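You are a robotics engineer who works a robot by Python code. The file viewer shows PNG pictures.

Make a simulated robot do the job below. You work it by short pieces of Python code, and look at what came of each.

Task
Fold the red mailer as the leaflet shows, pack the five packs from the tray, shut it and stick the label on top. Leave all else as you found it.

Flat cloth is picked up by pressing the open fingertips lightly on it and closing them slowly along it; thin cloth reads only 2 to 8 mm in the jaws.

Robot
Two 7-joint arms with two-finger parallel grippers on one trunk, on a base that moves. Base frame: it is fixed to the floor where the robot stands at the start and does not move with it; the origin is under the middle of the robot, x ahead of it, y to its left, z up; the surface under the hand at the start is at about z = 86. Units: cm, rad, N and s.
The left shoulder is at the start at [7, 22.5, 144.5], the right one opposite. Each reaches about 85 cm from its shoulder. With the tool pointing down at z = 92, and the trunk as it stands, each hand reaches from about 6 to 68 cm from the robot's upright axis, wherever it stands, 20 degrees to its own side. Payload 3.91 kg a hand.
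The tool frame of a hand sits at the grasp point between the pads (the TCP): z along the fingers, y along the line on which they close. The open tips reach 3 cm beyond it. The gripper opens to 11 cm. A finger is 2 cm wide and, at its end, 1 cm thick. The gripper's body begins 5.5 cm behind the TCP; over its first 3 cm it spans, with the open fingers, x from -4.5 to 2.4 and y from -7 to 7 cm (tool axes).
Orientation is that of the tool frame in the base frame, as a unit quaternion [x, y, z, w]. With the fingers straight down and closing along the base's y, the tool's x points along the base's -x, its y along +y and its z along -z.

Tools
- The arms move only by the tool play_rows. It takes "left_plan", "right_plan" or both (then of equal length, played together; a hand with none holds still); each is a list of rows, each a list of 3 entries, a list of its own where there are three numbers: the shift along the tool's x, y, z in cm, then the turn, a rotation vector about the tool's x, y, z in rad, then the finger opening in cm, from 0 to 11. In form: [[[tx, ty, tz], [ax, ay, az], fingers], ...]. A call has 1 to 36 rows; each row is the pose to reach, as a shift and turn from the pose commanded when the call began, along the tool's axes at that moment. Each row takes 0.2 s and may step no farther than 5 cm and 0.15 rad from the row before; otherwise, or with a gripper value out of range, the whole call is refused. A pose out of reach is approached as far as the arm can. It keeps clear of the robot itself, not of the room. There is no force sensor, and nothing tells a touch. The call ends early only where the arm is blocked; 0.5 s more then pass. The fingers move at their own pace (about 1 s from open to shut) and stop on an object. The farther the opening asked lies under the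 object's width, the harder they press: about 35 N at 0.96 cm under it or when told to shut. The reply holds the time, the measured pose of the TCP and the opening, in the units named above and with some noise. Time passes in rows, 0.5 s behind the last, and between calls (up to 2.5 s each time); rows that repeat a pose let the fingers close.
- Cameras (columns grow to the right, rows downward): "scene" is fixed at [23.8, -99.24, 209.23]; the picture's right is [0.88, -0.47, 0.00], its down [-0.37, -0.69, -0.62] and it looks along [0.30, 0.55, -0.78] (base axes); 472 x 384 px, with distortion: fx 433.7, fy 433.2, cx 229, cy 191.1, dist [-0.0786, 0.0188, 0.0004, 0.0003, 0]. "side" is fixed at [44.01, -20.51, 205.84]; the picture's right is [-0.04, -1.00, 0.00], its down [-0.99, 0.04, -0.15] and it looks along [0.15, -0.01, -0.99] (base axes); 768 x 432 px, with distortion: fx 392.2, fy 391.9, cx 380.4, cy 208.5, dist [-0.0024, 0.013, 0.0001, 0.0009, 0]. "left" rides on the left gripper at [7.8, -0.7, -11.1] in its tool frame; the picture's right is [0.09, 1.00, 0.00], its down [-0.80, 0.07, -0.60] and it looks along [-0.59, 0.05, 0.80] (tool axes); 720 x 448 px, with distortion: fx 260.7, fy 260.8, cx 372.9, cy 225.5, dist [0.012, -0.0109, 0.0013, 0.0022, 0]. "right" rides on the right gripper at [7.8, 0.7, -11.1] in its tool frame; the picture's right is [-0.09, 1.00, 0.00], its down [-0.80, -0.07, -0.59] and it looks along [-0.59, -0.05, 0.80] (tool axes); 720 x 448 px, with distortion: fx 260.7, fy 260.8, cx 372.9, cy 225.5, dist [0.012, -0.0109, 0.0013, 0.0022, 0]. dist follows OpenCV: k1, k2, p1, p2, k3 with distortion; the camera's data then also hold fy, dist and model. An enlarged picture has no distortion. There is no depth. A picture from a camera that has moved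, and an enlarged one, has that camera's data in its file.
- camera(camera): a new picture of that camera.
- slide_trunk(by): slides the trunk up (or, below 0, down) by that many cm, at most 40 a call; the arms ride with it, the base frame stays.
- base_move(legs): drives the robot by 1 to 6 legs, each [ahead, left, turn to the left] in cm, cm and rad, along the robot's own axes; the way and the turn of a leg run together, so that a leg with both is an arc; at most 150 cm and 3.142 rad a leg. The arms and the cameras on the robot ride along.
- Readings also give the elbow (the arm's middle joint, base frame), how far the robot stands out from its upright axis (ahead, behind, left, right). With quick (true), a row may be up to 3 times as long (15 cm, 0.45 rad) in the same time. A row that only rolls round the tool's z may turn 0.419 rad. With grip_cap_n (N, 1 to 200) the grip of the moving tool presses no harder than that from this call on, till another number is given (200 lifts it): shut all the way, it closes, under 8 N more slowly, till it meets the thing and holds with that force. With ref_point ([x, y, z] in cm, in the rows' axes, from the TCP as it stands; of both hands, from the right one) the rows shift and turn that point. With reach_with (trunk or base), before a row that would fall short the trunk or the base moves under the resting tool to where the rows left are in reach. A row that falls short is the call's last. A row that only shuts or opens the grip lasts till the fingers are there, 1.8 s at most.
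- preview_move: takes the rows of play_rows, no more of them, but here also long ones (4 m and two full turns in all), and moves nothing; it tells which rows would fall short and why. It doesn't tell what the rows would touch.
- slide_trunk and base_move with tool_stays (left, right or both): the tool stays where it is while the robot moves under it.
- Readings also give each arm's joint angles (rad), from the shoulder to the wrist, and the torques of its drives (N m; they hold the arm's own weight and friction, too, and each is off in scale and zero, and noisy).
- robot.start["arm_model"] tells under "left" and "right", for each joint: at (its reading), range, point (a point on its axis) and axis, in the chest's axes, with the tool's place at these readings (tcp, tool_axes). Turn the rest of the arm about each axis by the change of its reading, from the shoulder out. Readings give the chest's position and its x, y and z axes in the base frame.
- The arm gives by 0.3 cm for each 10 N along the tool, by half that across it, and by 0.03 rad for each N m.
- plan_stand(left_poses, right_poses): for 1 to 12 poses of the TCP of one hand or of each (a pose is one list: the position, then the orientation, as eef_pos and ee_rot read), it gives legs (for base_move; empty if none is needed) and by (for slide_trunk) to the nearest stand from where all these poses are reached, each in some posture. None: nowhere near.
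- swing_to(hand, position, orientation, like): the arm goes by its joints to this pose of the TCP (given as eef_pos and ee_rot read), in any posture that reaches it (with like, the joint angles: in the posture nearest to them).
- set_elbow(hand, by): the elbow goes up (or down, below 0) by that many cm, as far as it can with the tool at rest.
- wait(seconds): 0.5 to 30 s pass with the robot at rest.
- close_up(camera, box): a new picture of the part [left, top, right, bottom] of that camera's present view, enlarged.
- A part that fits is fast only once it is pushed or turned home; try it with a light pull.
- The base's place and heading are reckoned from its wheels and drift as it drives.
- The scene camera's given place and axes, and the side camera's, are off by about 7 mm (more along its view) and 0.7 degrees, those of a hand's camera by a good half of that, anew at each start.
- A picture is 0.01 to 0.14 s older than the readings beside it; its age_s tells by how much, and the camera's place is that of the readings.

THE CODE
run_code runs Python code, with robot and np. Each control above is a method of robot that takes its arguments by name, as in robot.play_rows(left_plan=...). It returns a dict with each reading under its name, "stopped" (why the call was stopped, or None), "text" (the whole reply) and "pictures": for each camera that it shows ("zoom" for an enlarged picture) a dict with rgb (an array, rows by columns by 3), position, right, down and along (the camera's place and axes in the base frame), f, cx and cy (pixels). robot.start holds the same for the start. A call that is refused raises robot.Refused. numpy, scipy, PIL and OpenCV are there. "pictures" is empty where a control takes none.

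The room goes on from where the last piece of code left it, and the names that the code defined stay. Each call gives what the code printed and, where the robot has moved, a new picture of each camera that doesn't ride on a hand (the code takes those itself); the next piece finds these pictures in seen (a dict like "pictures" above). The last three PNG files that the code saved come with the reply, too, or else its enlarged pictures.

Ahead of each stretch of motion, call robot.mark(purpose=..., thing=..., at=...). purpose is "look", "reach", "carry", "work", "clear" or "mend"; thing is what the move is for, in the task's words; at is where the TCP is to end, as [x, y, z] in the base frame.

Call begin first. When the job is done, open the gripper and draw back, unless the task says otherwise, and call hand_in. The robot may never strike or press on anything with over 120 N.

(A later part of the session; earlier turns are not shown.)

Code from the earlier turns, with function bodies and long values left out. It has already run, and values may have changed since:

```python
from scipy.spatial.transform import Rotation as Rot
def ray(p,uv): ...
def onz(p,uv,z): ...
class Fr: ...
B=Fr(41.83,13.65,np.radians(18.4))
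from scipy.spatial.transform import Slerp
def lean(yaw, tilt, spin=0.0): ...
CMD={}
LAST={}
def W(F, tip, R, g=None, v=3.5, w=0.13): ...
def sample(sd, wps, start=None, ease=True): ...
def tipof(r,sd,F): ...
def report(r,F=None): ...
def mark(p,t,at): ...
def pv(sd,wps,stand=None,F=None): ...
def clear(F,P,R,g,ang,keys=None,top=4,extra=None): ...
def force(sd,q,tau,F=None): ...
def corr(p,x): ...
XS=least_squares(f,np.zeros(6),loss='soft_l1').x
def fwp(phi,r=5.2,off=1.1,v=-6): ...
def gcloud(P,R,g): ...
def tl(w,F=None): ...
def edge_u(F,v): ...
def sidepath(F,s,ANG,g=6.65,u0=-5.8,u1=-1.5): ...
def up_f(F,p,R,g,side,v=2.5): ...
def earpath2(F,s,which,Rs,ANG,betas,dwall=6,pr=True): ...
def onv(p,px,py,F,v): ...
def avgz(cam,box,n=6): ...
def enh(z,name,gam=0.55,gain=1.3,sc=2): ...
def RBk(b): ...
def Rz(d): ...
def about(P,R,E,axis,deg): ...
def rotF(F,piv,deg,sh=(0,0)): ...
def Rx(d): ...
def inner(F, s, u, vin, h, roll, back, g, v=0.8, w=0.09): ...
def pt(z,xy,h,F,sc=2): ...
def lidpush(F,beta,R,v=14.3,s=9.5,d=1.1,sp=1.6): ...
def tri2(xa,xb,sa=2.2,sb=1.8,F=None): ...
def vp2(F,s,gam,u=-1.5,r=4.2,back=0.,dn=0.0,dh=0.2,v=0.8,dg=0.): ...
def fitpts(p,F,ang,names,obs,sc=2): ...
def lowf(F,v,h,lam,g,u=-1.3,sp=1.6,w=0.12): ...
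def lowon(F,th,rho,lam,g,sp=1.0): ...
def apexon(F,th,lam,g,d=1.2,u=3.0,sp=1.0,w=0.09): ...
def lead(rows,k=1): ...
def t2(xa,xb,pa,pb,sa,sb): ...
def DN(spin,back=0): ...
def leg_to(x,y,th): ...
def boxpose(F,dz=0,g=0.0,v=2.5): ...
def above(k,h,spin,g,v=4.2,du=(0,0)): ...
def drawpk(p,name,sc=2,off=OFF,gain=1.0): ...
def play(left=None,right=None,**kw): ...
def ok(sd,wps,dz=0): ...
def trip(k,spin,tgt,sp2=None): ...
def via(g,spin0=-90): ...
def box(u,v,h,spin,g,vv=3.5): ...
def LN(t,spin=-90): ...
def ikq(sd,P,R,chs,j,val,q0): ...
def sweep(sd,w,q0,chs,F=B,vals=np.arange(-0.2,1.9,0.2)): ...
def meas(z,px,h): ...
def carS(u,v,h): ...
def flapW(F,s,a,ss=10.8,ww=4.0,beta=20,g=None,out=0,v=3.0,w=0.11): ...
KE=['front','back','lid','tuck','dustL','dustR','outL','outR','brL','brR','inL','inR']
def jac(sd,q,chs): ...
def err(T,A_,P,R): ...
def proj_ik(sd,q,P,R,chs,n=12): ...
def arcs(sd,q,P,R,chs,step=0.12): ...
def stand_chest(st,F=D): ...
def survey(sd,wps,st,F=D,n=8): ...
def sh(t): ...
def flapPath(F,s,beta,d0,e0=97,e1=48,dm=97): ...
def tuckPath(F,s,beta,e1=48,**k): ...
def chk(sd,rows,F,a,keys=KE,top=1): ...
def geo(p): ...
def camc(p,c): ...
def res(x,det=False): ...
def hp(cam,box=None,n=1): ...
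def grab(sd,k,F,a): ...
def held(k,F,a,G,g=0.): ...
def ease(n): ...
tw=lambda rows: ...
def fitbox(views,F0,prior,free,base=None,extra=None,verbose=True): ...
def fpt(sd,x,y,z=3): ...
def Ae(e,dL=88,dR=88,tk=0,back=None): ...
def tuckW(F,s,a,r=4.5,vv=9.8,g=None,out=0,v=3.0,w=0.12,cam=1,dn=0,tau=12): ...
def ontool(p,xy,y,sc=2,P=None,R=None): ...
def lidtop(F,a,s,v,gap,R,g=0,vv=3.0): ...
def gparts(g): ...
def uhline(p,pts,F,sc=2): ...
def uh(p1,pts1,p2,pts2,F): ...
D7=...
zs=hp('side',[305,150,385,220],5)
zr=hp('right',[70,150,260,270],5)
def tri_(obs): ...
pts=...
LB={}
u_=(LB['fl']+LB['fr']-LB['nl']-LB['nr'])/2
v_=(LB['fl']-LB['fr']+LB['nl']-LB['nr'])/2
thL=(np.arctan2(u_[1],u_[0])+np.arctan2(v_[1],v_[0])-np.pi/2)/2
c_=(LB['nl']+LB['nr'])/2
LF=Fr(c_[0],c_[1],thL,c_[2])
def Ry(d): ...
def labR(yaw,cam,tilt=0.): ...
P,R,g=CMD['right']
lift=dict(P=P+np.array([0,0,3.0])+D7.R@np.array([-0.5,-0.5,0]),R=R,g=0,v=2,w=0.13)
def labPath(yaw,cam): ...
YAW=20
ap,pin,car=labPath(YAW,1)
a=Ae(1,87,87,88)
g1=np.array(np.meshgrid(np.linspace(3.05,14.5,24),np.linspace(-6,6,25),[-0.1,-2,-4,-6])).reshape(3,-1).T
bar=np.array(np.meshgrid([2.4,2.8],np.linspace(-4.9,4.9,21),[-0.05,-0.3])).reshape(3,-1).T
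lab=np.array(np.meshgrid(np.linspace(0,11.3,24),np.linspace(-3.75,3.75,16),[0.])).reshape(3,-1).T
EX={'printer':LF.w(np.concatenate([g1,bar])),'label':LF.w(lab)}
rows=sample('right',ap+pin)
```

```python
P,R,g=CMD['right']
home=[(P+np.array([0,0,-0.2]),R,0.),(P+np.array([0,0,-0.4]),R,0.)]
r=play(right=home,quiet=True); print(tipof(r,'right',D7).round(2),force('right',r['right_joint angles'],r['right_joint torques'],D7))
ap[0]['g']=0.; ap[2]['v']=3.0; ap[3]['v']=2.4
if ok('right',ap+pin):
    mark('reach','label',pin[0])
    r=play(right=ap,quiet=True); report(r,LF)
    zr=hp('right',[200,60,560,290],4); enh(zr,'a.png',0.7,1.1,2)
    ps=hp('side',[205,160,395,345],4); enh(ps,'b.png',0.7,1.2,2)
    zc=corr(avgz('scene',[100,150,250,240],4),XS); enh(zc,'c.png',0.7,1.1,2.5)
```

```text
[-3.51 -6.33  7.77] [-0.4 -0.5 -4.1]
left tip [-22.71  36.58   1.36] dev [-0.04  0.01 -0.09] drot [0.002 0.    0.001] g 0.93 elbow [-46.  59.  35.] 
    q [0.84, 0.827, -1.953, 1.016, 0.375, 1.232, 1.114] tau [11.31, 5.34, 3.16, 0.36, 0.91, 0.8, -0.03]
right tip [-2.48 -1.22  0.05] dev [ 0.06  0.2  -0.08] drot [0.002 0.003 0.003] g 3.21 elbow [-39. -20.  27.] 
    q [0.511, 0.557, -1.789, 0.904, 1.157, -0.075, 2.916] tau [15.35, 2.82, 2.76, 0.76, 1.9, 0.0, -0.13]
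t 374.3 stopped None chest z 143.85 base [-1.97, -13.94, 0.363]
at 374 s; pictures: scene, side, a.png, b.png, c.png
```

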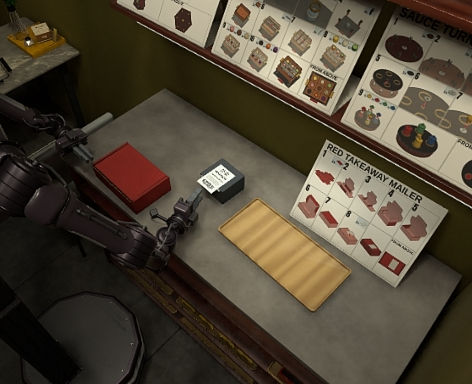

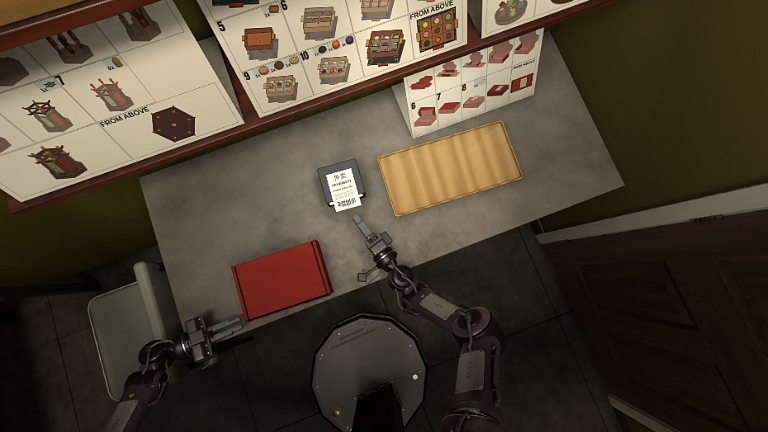

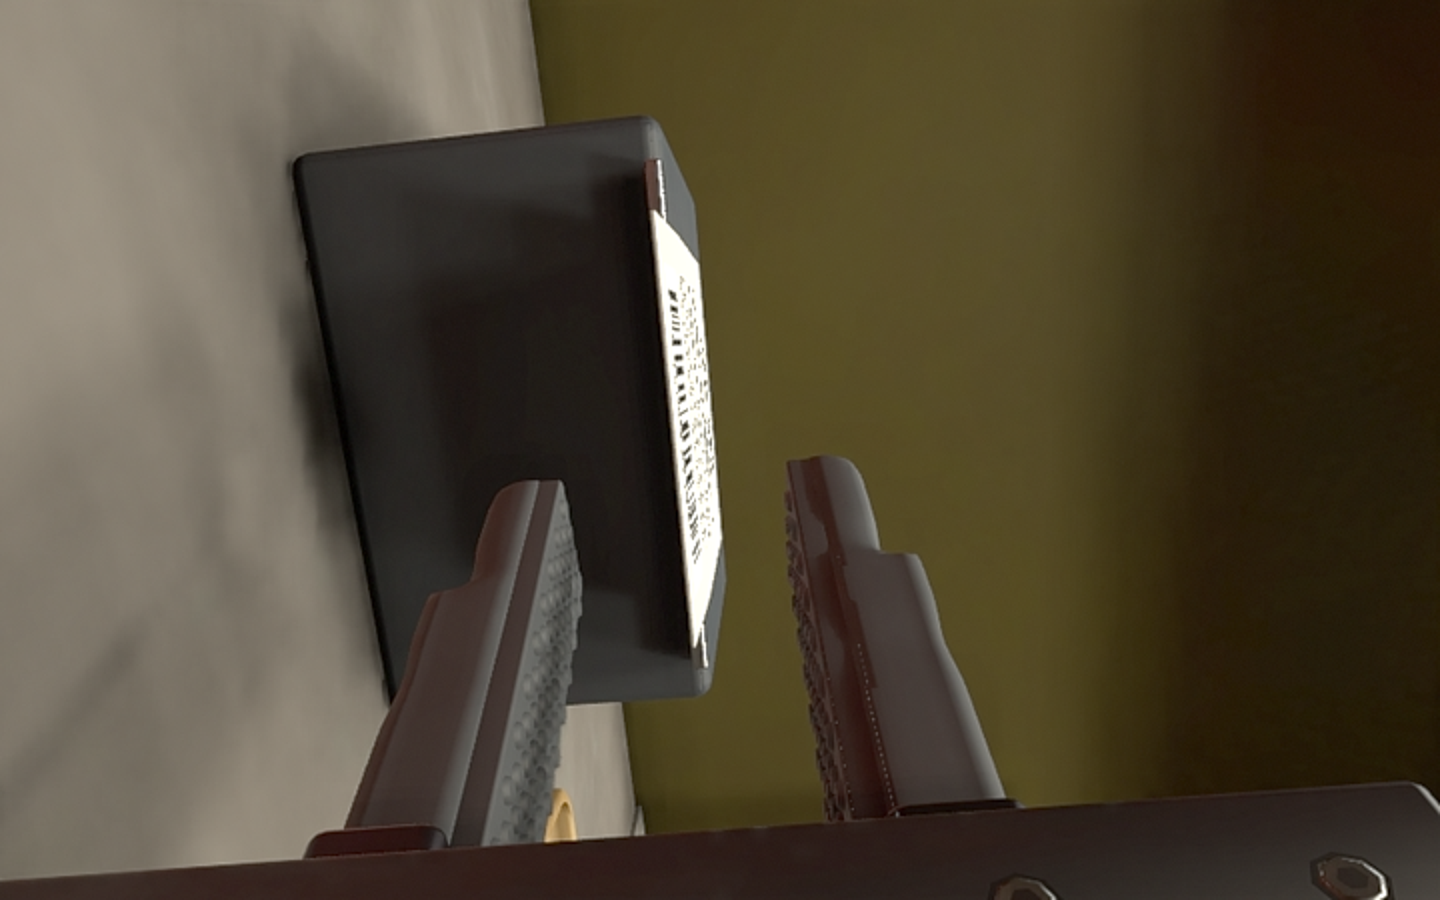

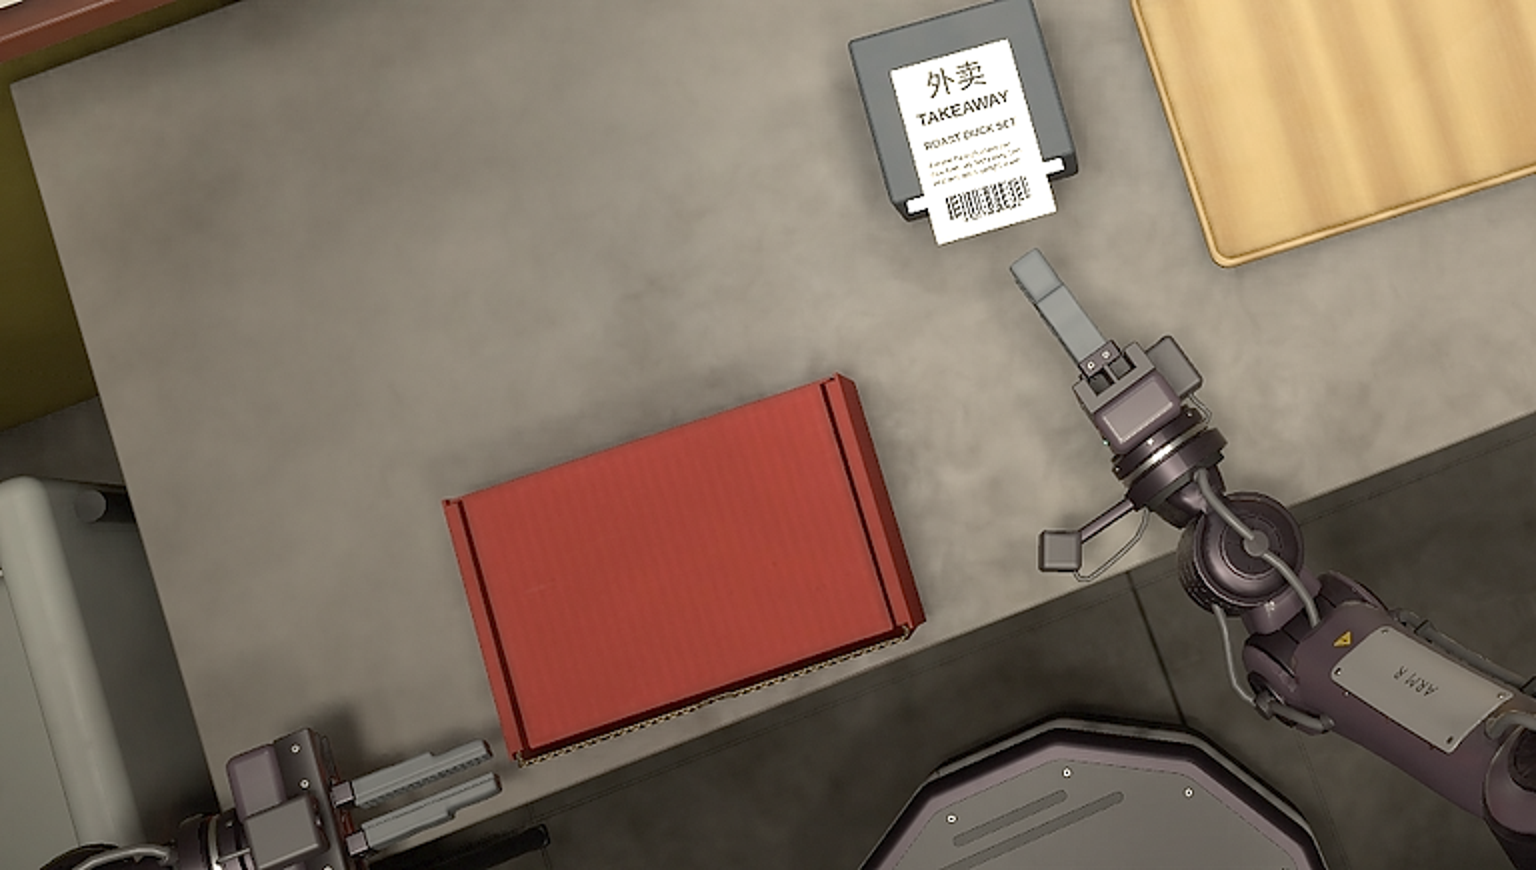

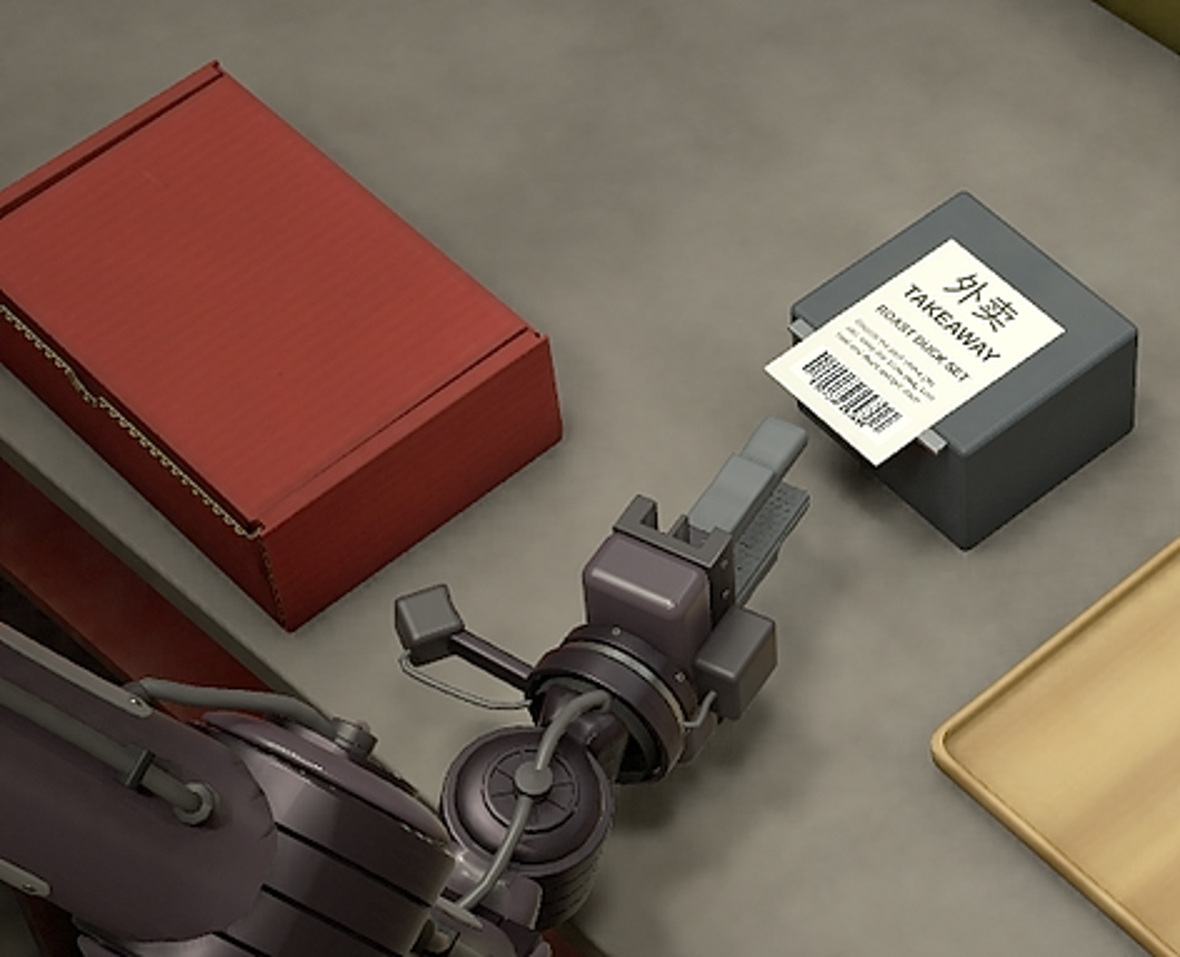

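```python
r=LAST['r']; Pm=np.array(r['right_eef_pos']); Rm=Rot.from_quat(r['right_ee_rot']).as_matrix()
for k,(s_,r_) in {'nl':((939,244),(653,211)),'nr':((1056,210),(694,648)),'fl':((891,70),(697,262)),'fr':((1007,39),(722,540))}.items():
    X,e=tri_([(ps,s_,2),(zr,r_,2)]); print(k,LF.l(X).round(2),round(e,2))
for n,xy,y in (('lo',(560,481),-1.6),('up',(788,462),1.6)):
    o,v=ray(zr,((xy[0]+.5)/2-.5,(xy[1]+.5)/2-.5)); o=(o-Pm)@Rm; v=v@Rm; print(n,(o+v*(0.95-o[0])/v[0]).round(2))
print(Rm[:,1])
print('upper tip',LF.l(onz(ps,(1022/2,259/2),LF.o[2]+2.3)).round(2),tipof(r,'right',LF).round(2))
```

```text
nl [ 0.14  3.69 -0.3 ] 0.16
nr [ 0.15 -3.76 -0.28] 0.1
fl [11.59  3.77 -0.26] 0.15
fr [11.46 -3.77 -0.18] 0.18
lo [ 0.95 -1.8   2.98]
up [0.95 1.51 2.98]
[0.03749438 0.0073089  0.99927011]
upper tip [-2.63 -0.94  2.3 ] [-2.48 -1.22  0.05]
at 374 s; pictures: none, as the robot has not moved
```

```python
RL=labR(YAW,1,1.5)
wp=W(LF,(1.4,-0.15,-0.05),RL,2.2,v=1.5)
rows=sample('right',[wp]); rows.append((wp['P'],wp['R'],0.))
r=play(right=rows,grip_cap_n=25,quiet=True); report(r,LF); print(force('right',r['right_joint angles'],r['right_joint torques'],LF))
zr=hp('right',[200,60,560,290],4); enh(zr,'a.png',0.7,1.1,2)
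ps=hp('side',[305,155,395,235],4); enh(ps,'b.png',1,1.0,2)
```

```text
left tip [-22.75  36.62   1.37] dev [-0.08  0.05 -0.08] drot [ 0.002 -0.002  0.003] g 0.93 elbow [-45.  59.  35.] 
    q [0.841, 0.831, -1.955, 1.021, 0.375, 1.23, 1.114] tau [10.82, 4.74, 3.23, 0.05, 0.89, 0.92, 0.0]
right tip [ 1.32 -0.01 -0.02] dev [-0.08  0.15  0.02] drot [ 0.003 -0.002 -0.005] g 0.04 elbow [-39. -18.  25.] 
    q [0.473, 0.45, -1.548, 0.754, 1.023, 0.087, 2.873] tau [15.21, 2.49, 2.73, 0.66, 1.42, -0.07, -0.04]
t 376.1 stopped None chest z 143.86 base [-1.97, -13.94, 0.363]
[ 5.2  0.3 -4.4]
at 376 s; pictures: scene, side, a.png, b.png
```

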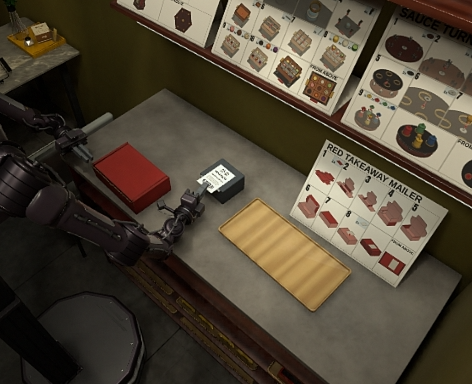

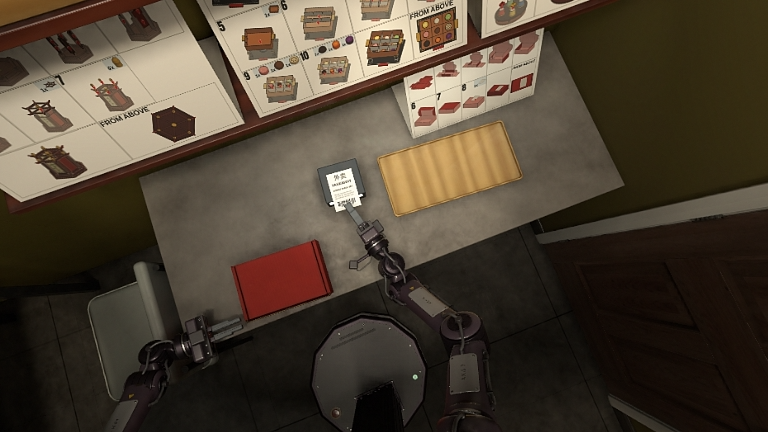

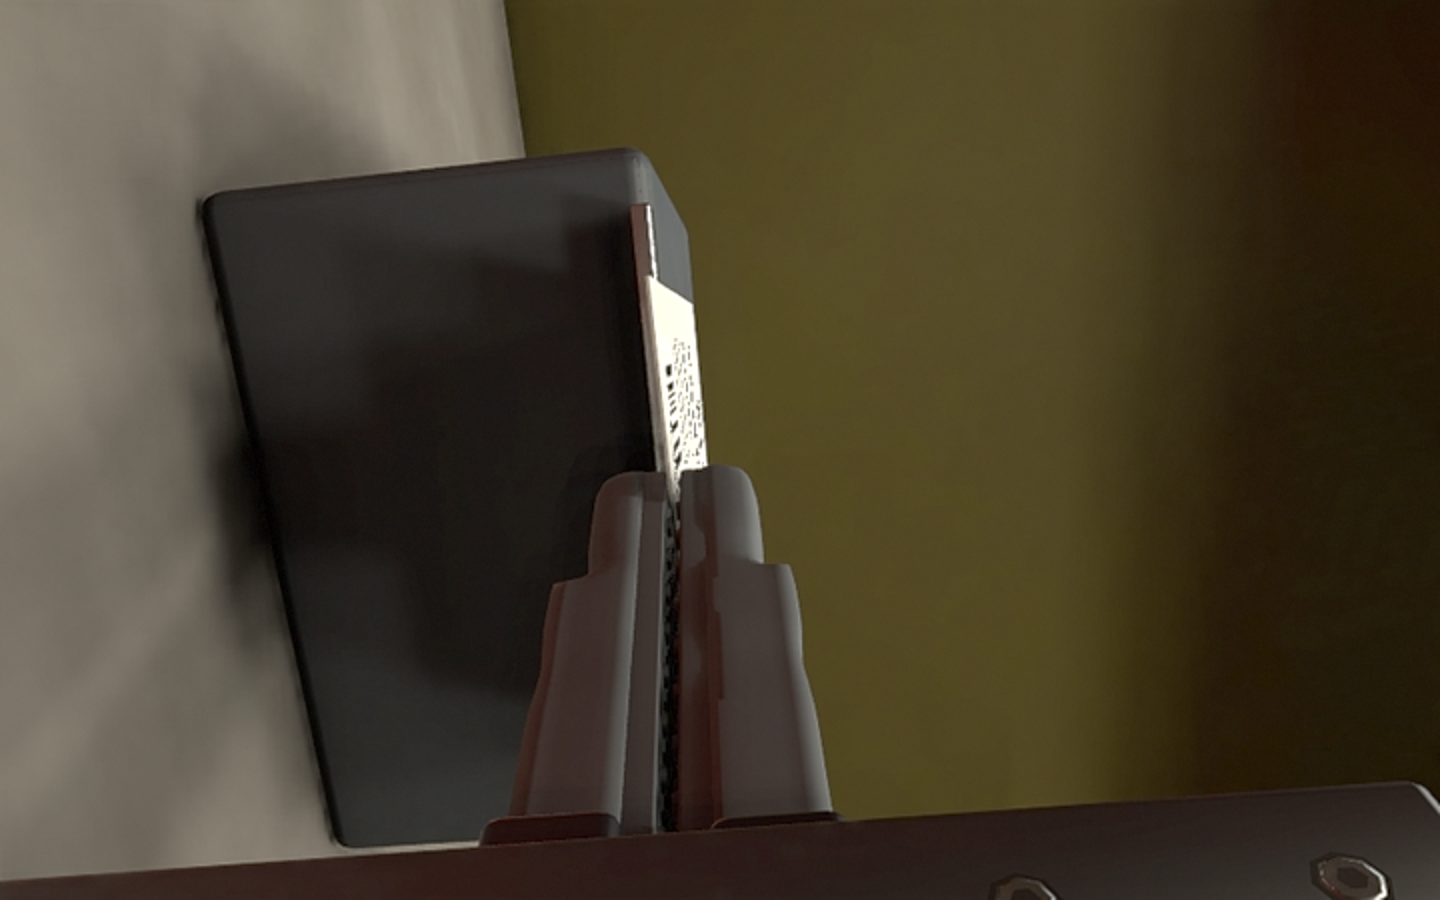

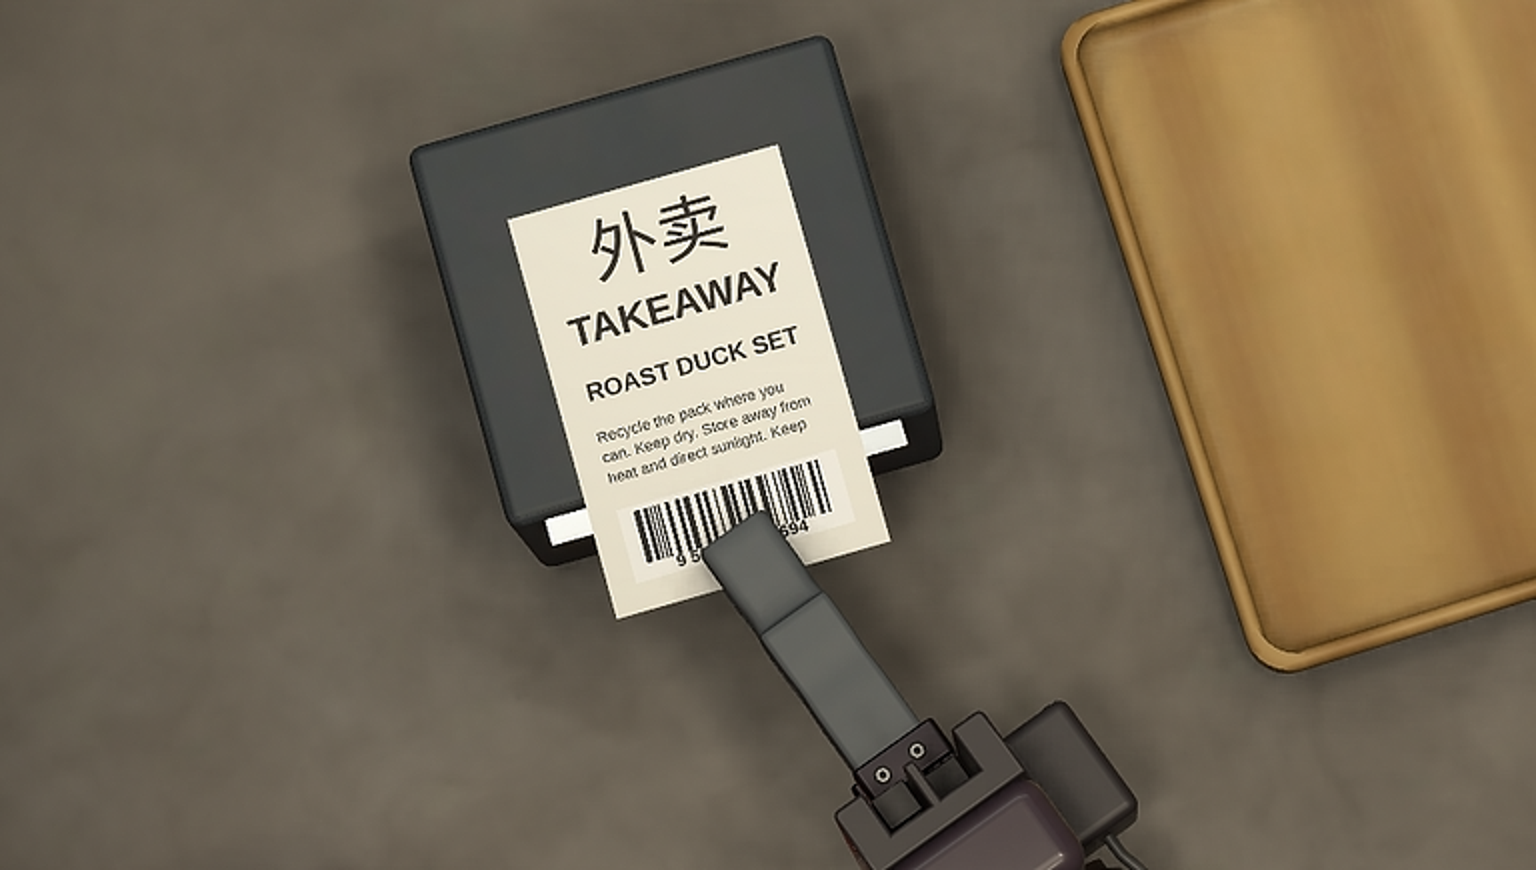

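```python
rows=[(lambda w:(w['P'],w['R'],0.))(W(LF,(1.4-du,-0.15,dh),labR(YAW,1,t))) for du,dh,t in ((0.03,0.25,1.5),(0.15,0.8,1.8),(0.5,1.6,2.2),(1.0,2.5,2.8),(1.4,3.0,3))]
mark('carry','label',W(D7,(-4.05,-1.9,9.0),labR(YAW,1,8)))
r=play(right=rows,quiet=True); report(r,LF); print(force('right',r['right_joint angles'],r['right_joint torques'],LF))
zr=hp('right',[200,60,560,290],4); enh(zr,'a.png',0.7,1.1,2)
ps=hp('side',[305,155,395,235],4); enh(ps,'b.png',1,1.0,2)
zc=corr(avgz('scene',[170,145,260,225],4),XS); enh(zc,'c.png',0.8,1.1,2.5)
```

```text
left tip [-22.7   36.6    1.37] dev [-0.04  0.03 -0.08] drot [ 0.002 -0.002  0.003] g 0.93 elbow [-45.  59.  35.] 
    q [0.84, 0.829, -1.955, 1.018, 0.375, 1.232, 1.114] tau [11.01, 4.99, 3.18, 0.34, 0.96, 0.8, -0.04]
right tip [-0.05  0.    2.96] dev [-0.06  0.17 -0.04] drot [ 0.     0.001 -0.006] g 0.04 elbow [-40. -23.  27.] 
    q [0.426, 0.627, -1.442, 1.103, 0.935, 0.04, 2.702] tau [14.95, 2.79, 3.47, 2.56, 1.89, 0.3, -0.07]
t 377.4 stopped None chest z 143.86 base [-1.97, -13.94, 0.363]
[ 3.5  1.4 -1.9]
at 377 s; pictures: scene, side, a.png, b.png, c.png
```

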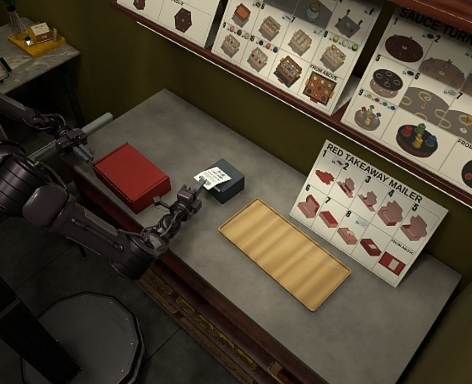

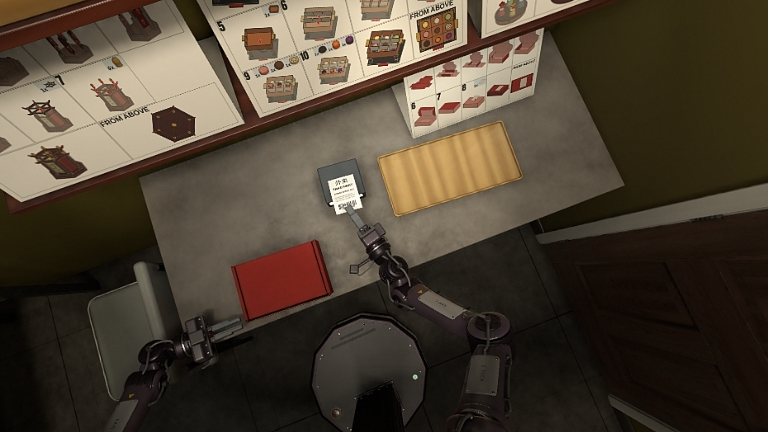

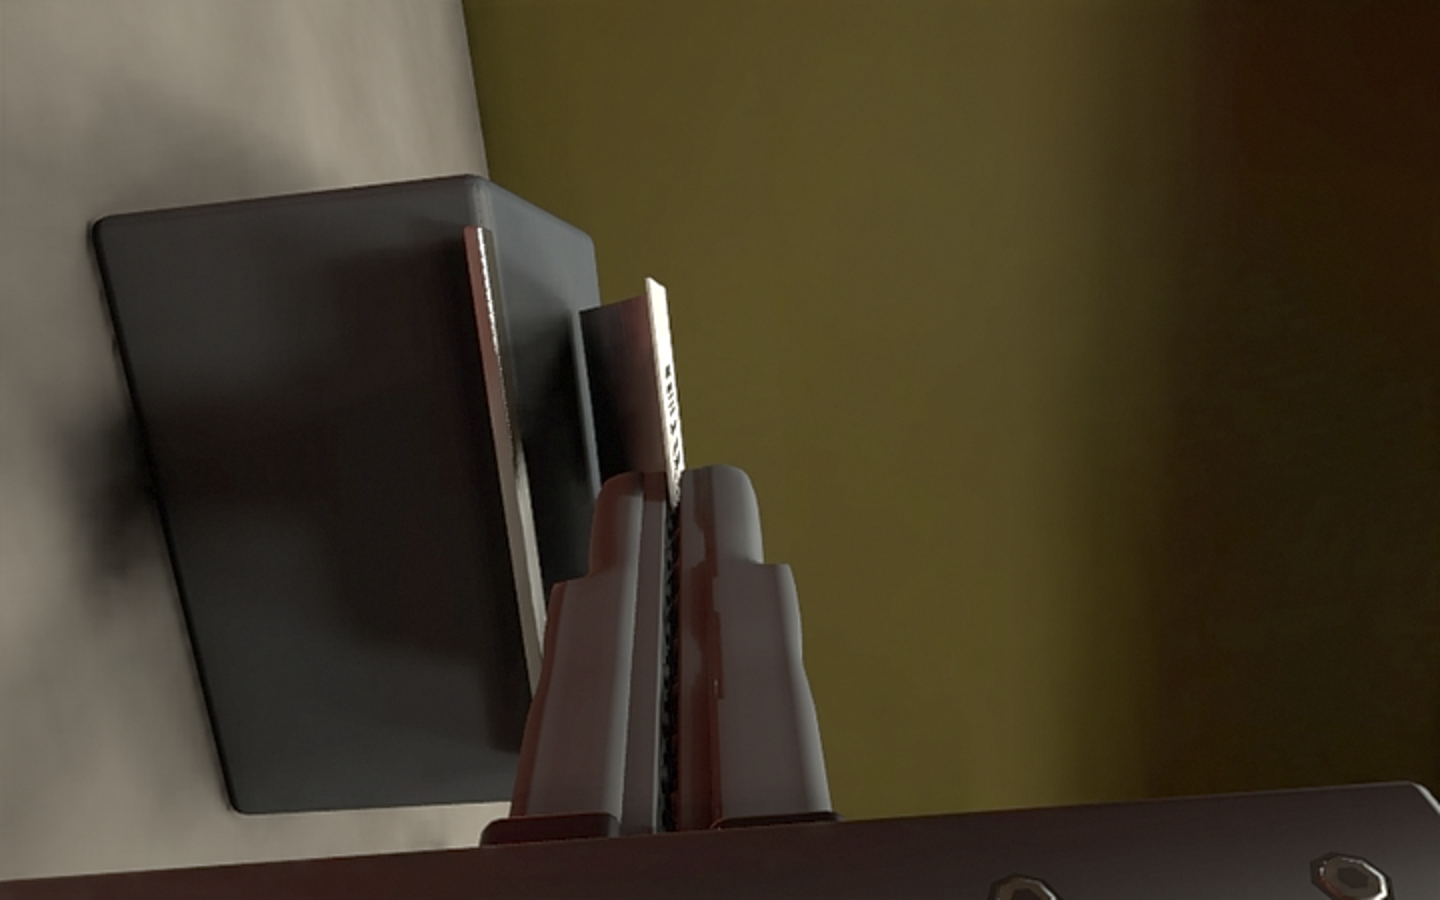

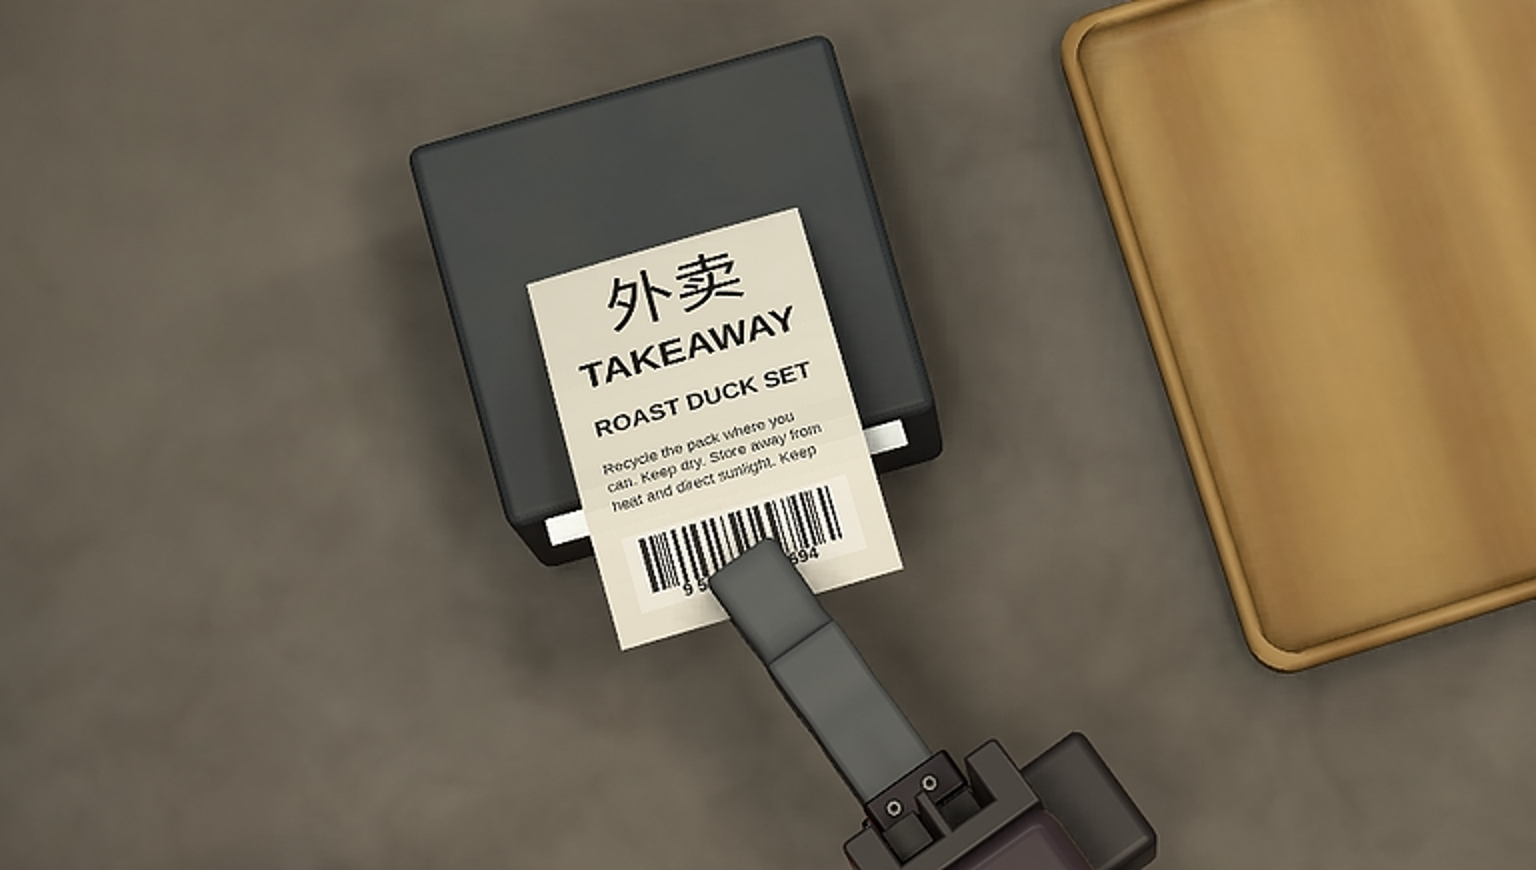

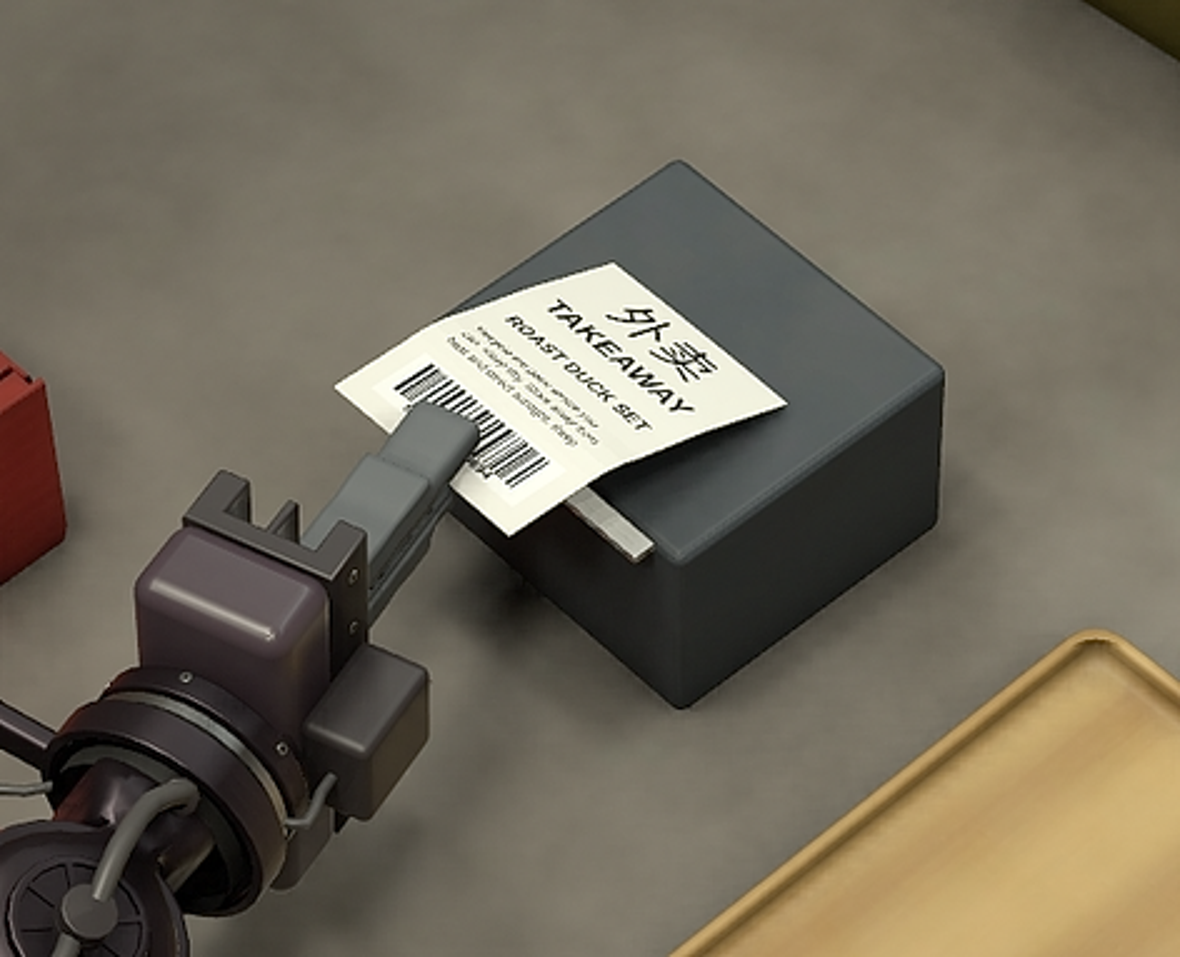

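```python
carR=[W(LF,(-1.5,1.0,7.5),labR(YAW,1,2),0,v=2.5),W(D7,(0.5,-15,17),labR(YAW,1,2),0,v=3.2),W(D7,(-3.3,-1.9,16.5),labR(YAW,1,2),0,v=3.0)]
SPL=-60
wL=[W(D7,(-7,16,13),D7.R.T@CMD['left'][1],0,v=2.5),W(D7,(0,15.5,15),lean(-90,35,SPL*0.5-30),0,v=3),W(D7,(4.5,13.5,13),DN(SPL),0,v=3)]
rowsL=sample('left',wL); rowsR=sample('right',carR); print(len(rowsL),len(rowsR),chk('left',rowsL,D7,a),chk('right',rowsR,D7,a))
print(sh(pv('left',wL+[W(D7,(4.5,-1.9,10),DN(SPL),0),W(D7,(4.5,-1.9,7.3),DN(SPL),0)])),sh(pv('right',carR)))
```

```text
14 12 (((2.7, 'brL', 'tip+'), 0), 'low', np.float64(2.3)) (((2.9, 'lid', 'body'), 9), 'low', np.float64(5.3))
OK OK
at 377 s; pictures: scene, side
```

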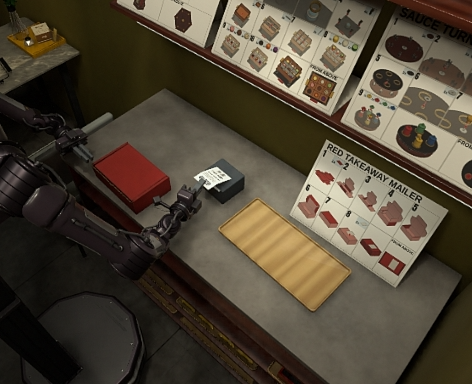

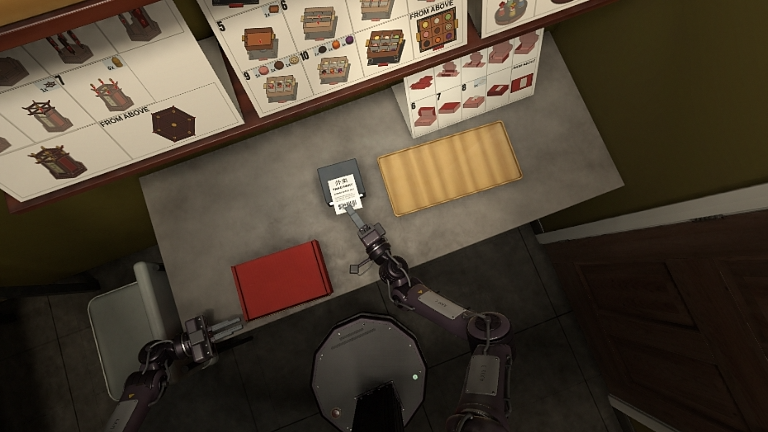

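```python
carR[-1]=W(D7,(-2.5,-1.9,16.3),labR(YAW,1,2),0,v=3.0)
r=play(left=wL,right=carR,quiet=True); report(r,D7)
zr=hp('right',[130,40,520,290],4); enh(zr,'a.png',0.7,1.1,2)
ps=hp('side',[205,215,375,340],4); enh(ps,'b.png',0.8,1.0,2)
zl=hp('left',[100,0,620,330],4); enh(zl,'c.png',0.7,1.1,2)
```

```text
left tip [ 4.45 13.33 12.79] dev [-0.04 -0.16 -0.21] drot [-0.004  0.001  0.004] g 0.01 elbow [-16.  27.  58.] 
    q [1.613, 0.38, -2.217, 1.292, -0.963, 0.199, 1.401] tau [17.08, -0.35, 4.35, -2.22, 0.03, 0.14, -0.1]
right tip [-2.48 -1.8  16.24] dev [ 0.02  0.1  -0.06] drot [ 0.004  0.002 -0.001] g 0.04 elbow [-31. -38.  30.] 
    q [0.269, 0.349, -1.585, 1.48, 1.215, -0.148, 2.087] tau [9.84, -2.01, 1.92, 5.91, 0.88, 0.59, -0.09]
t 380.7 stopped None chest z 143.82 base [-1.97, -13.94, 0.363]
at 381 s; pictures: scene, side, a.png, b.png, c.png
```

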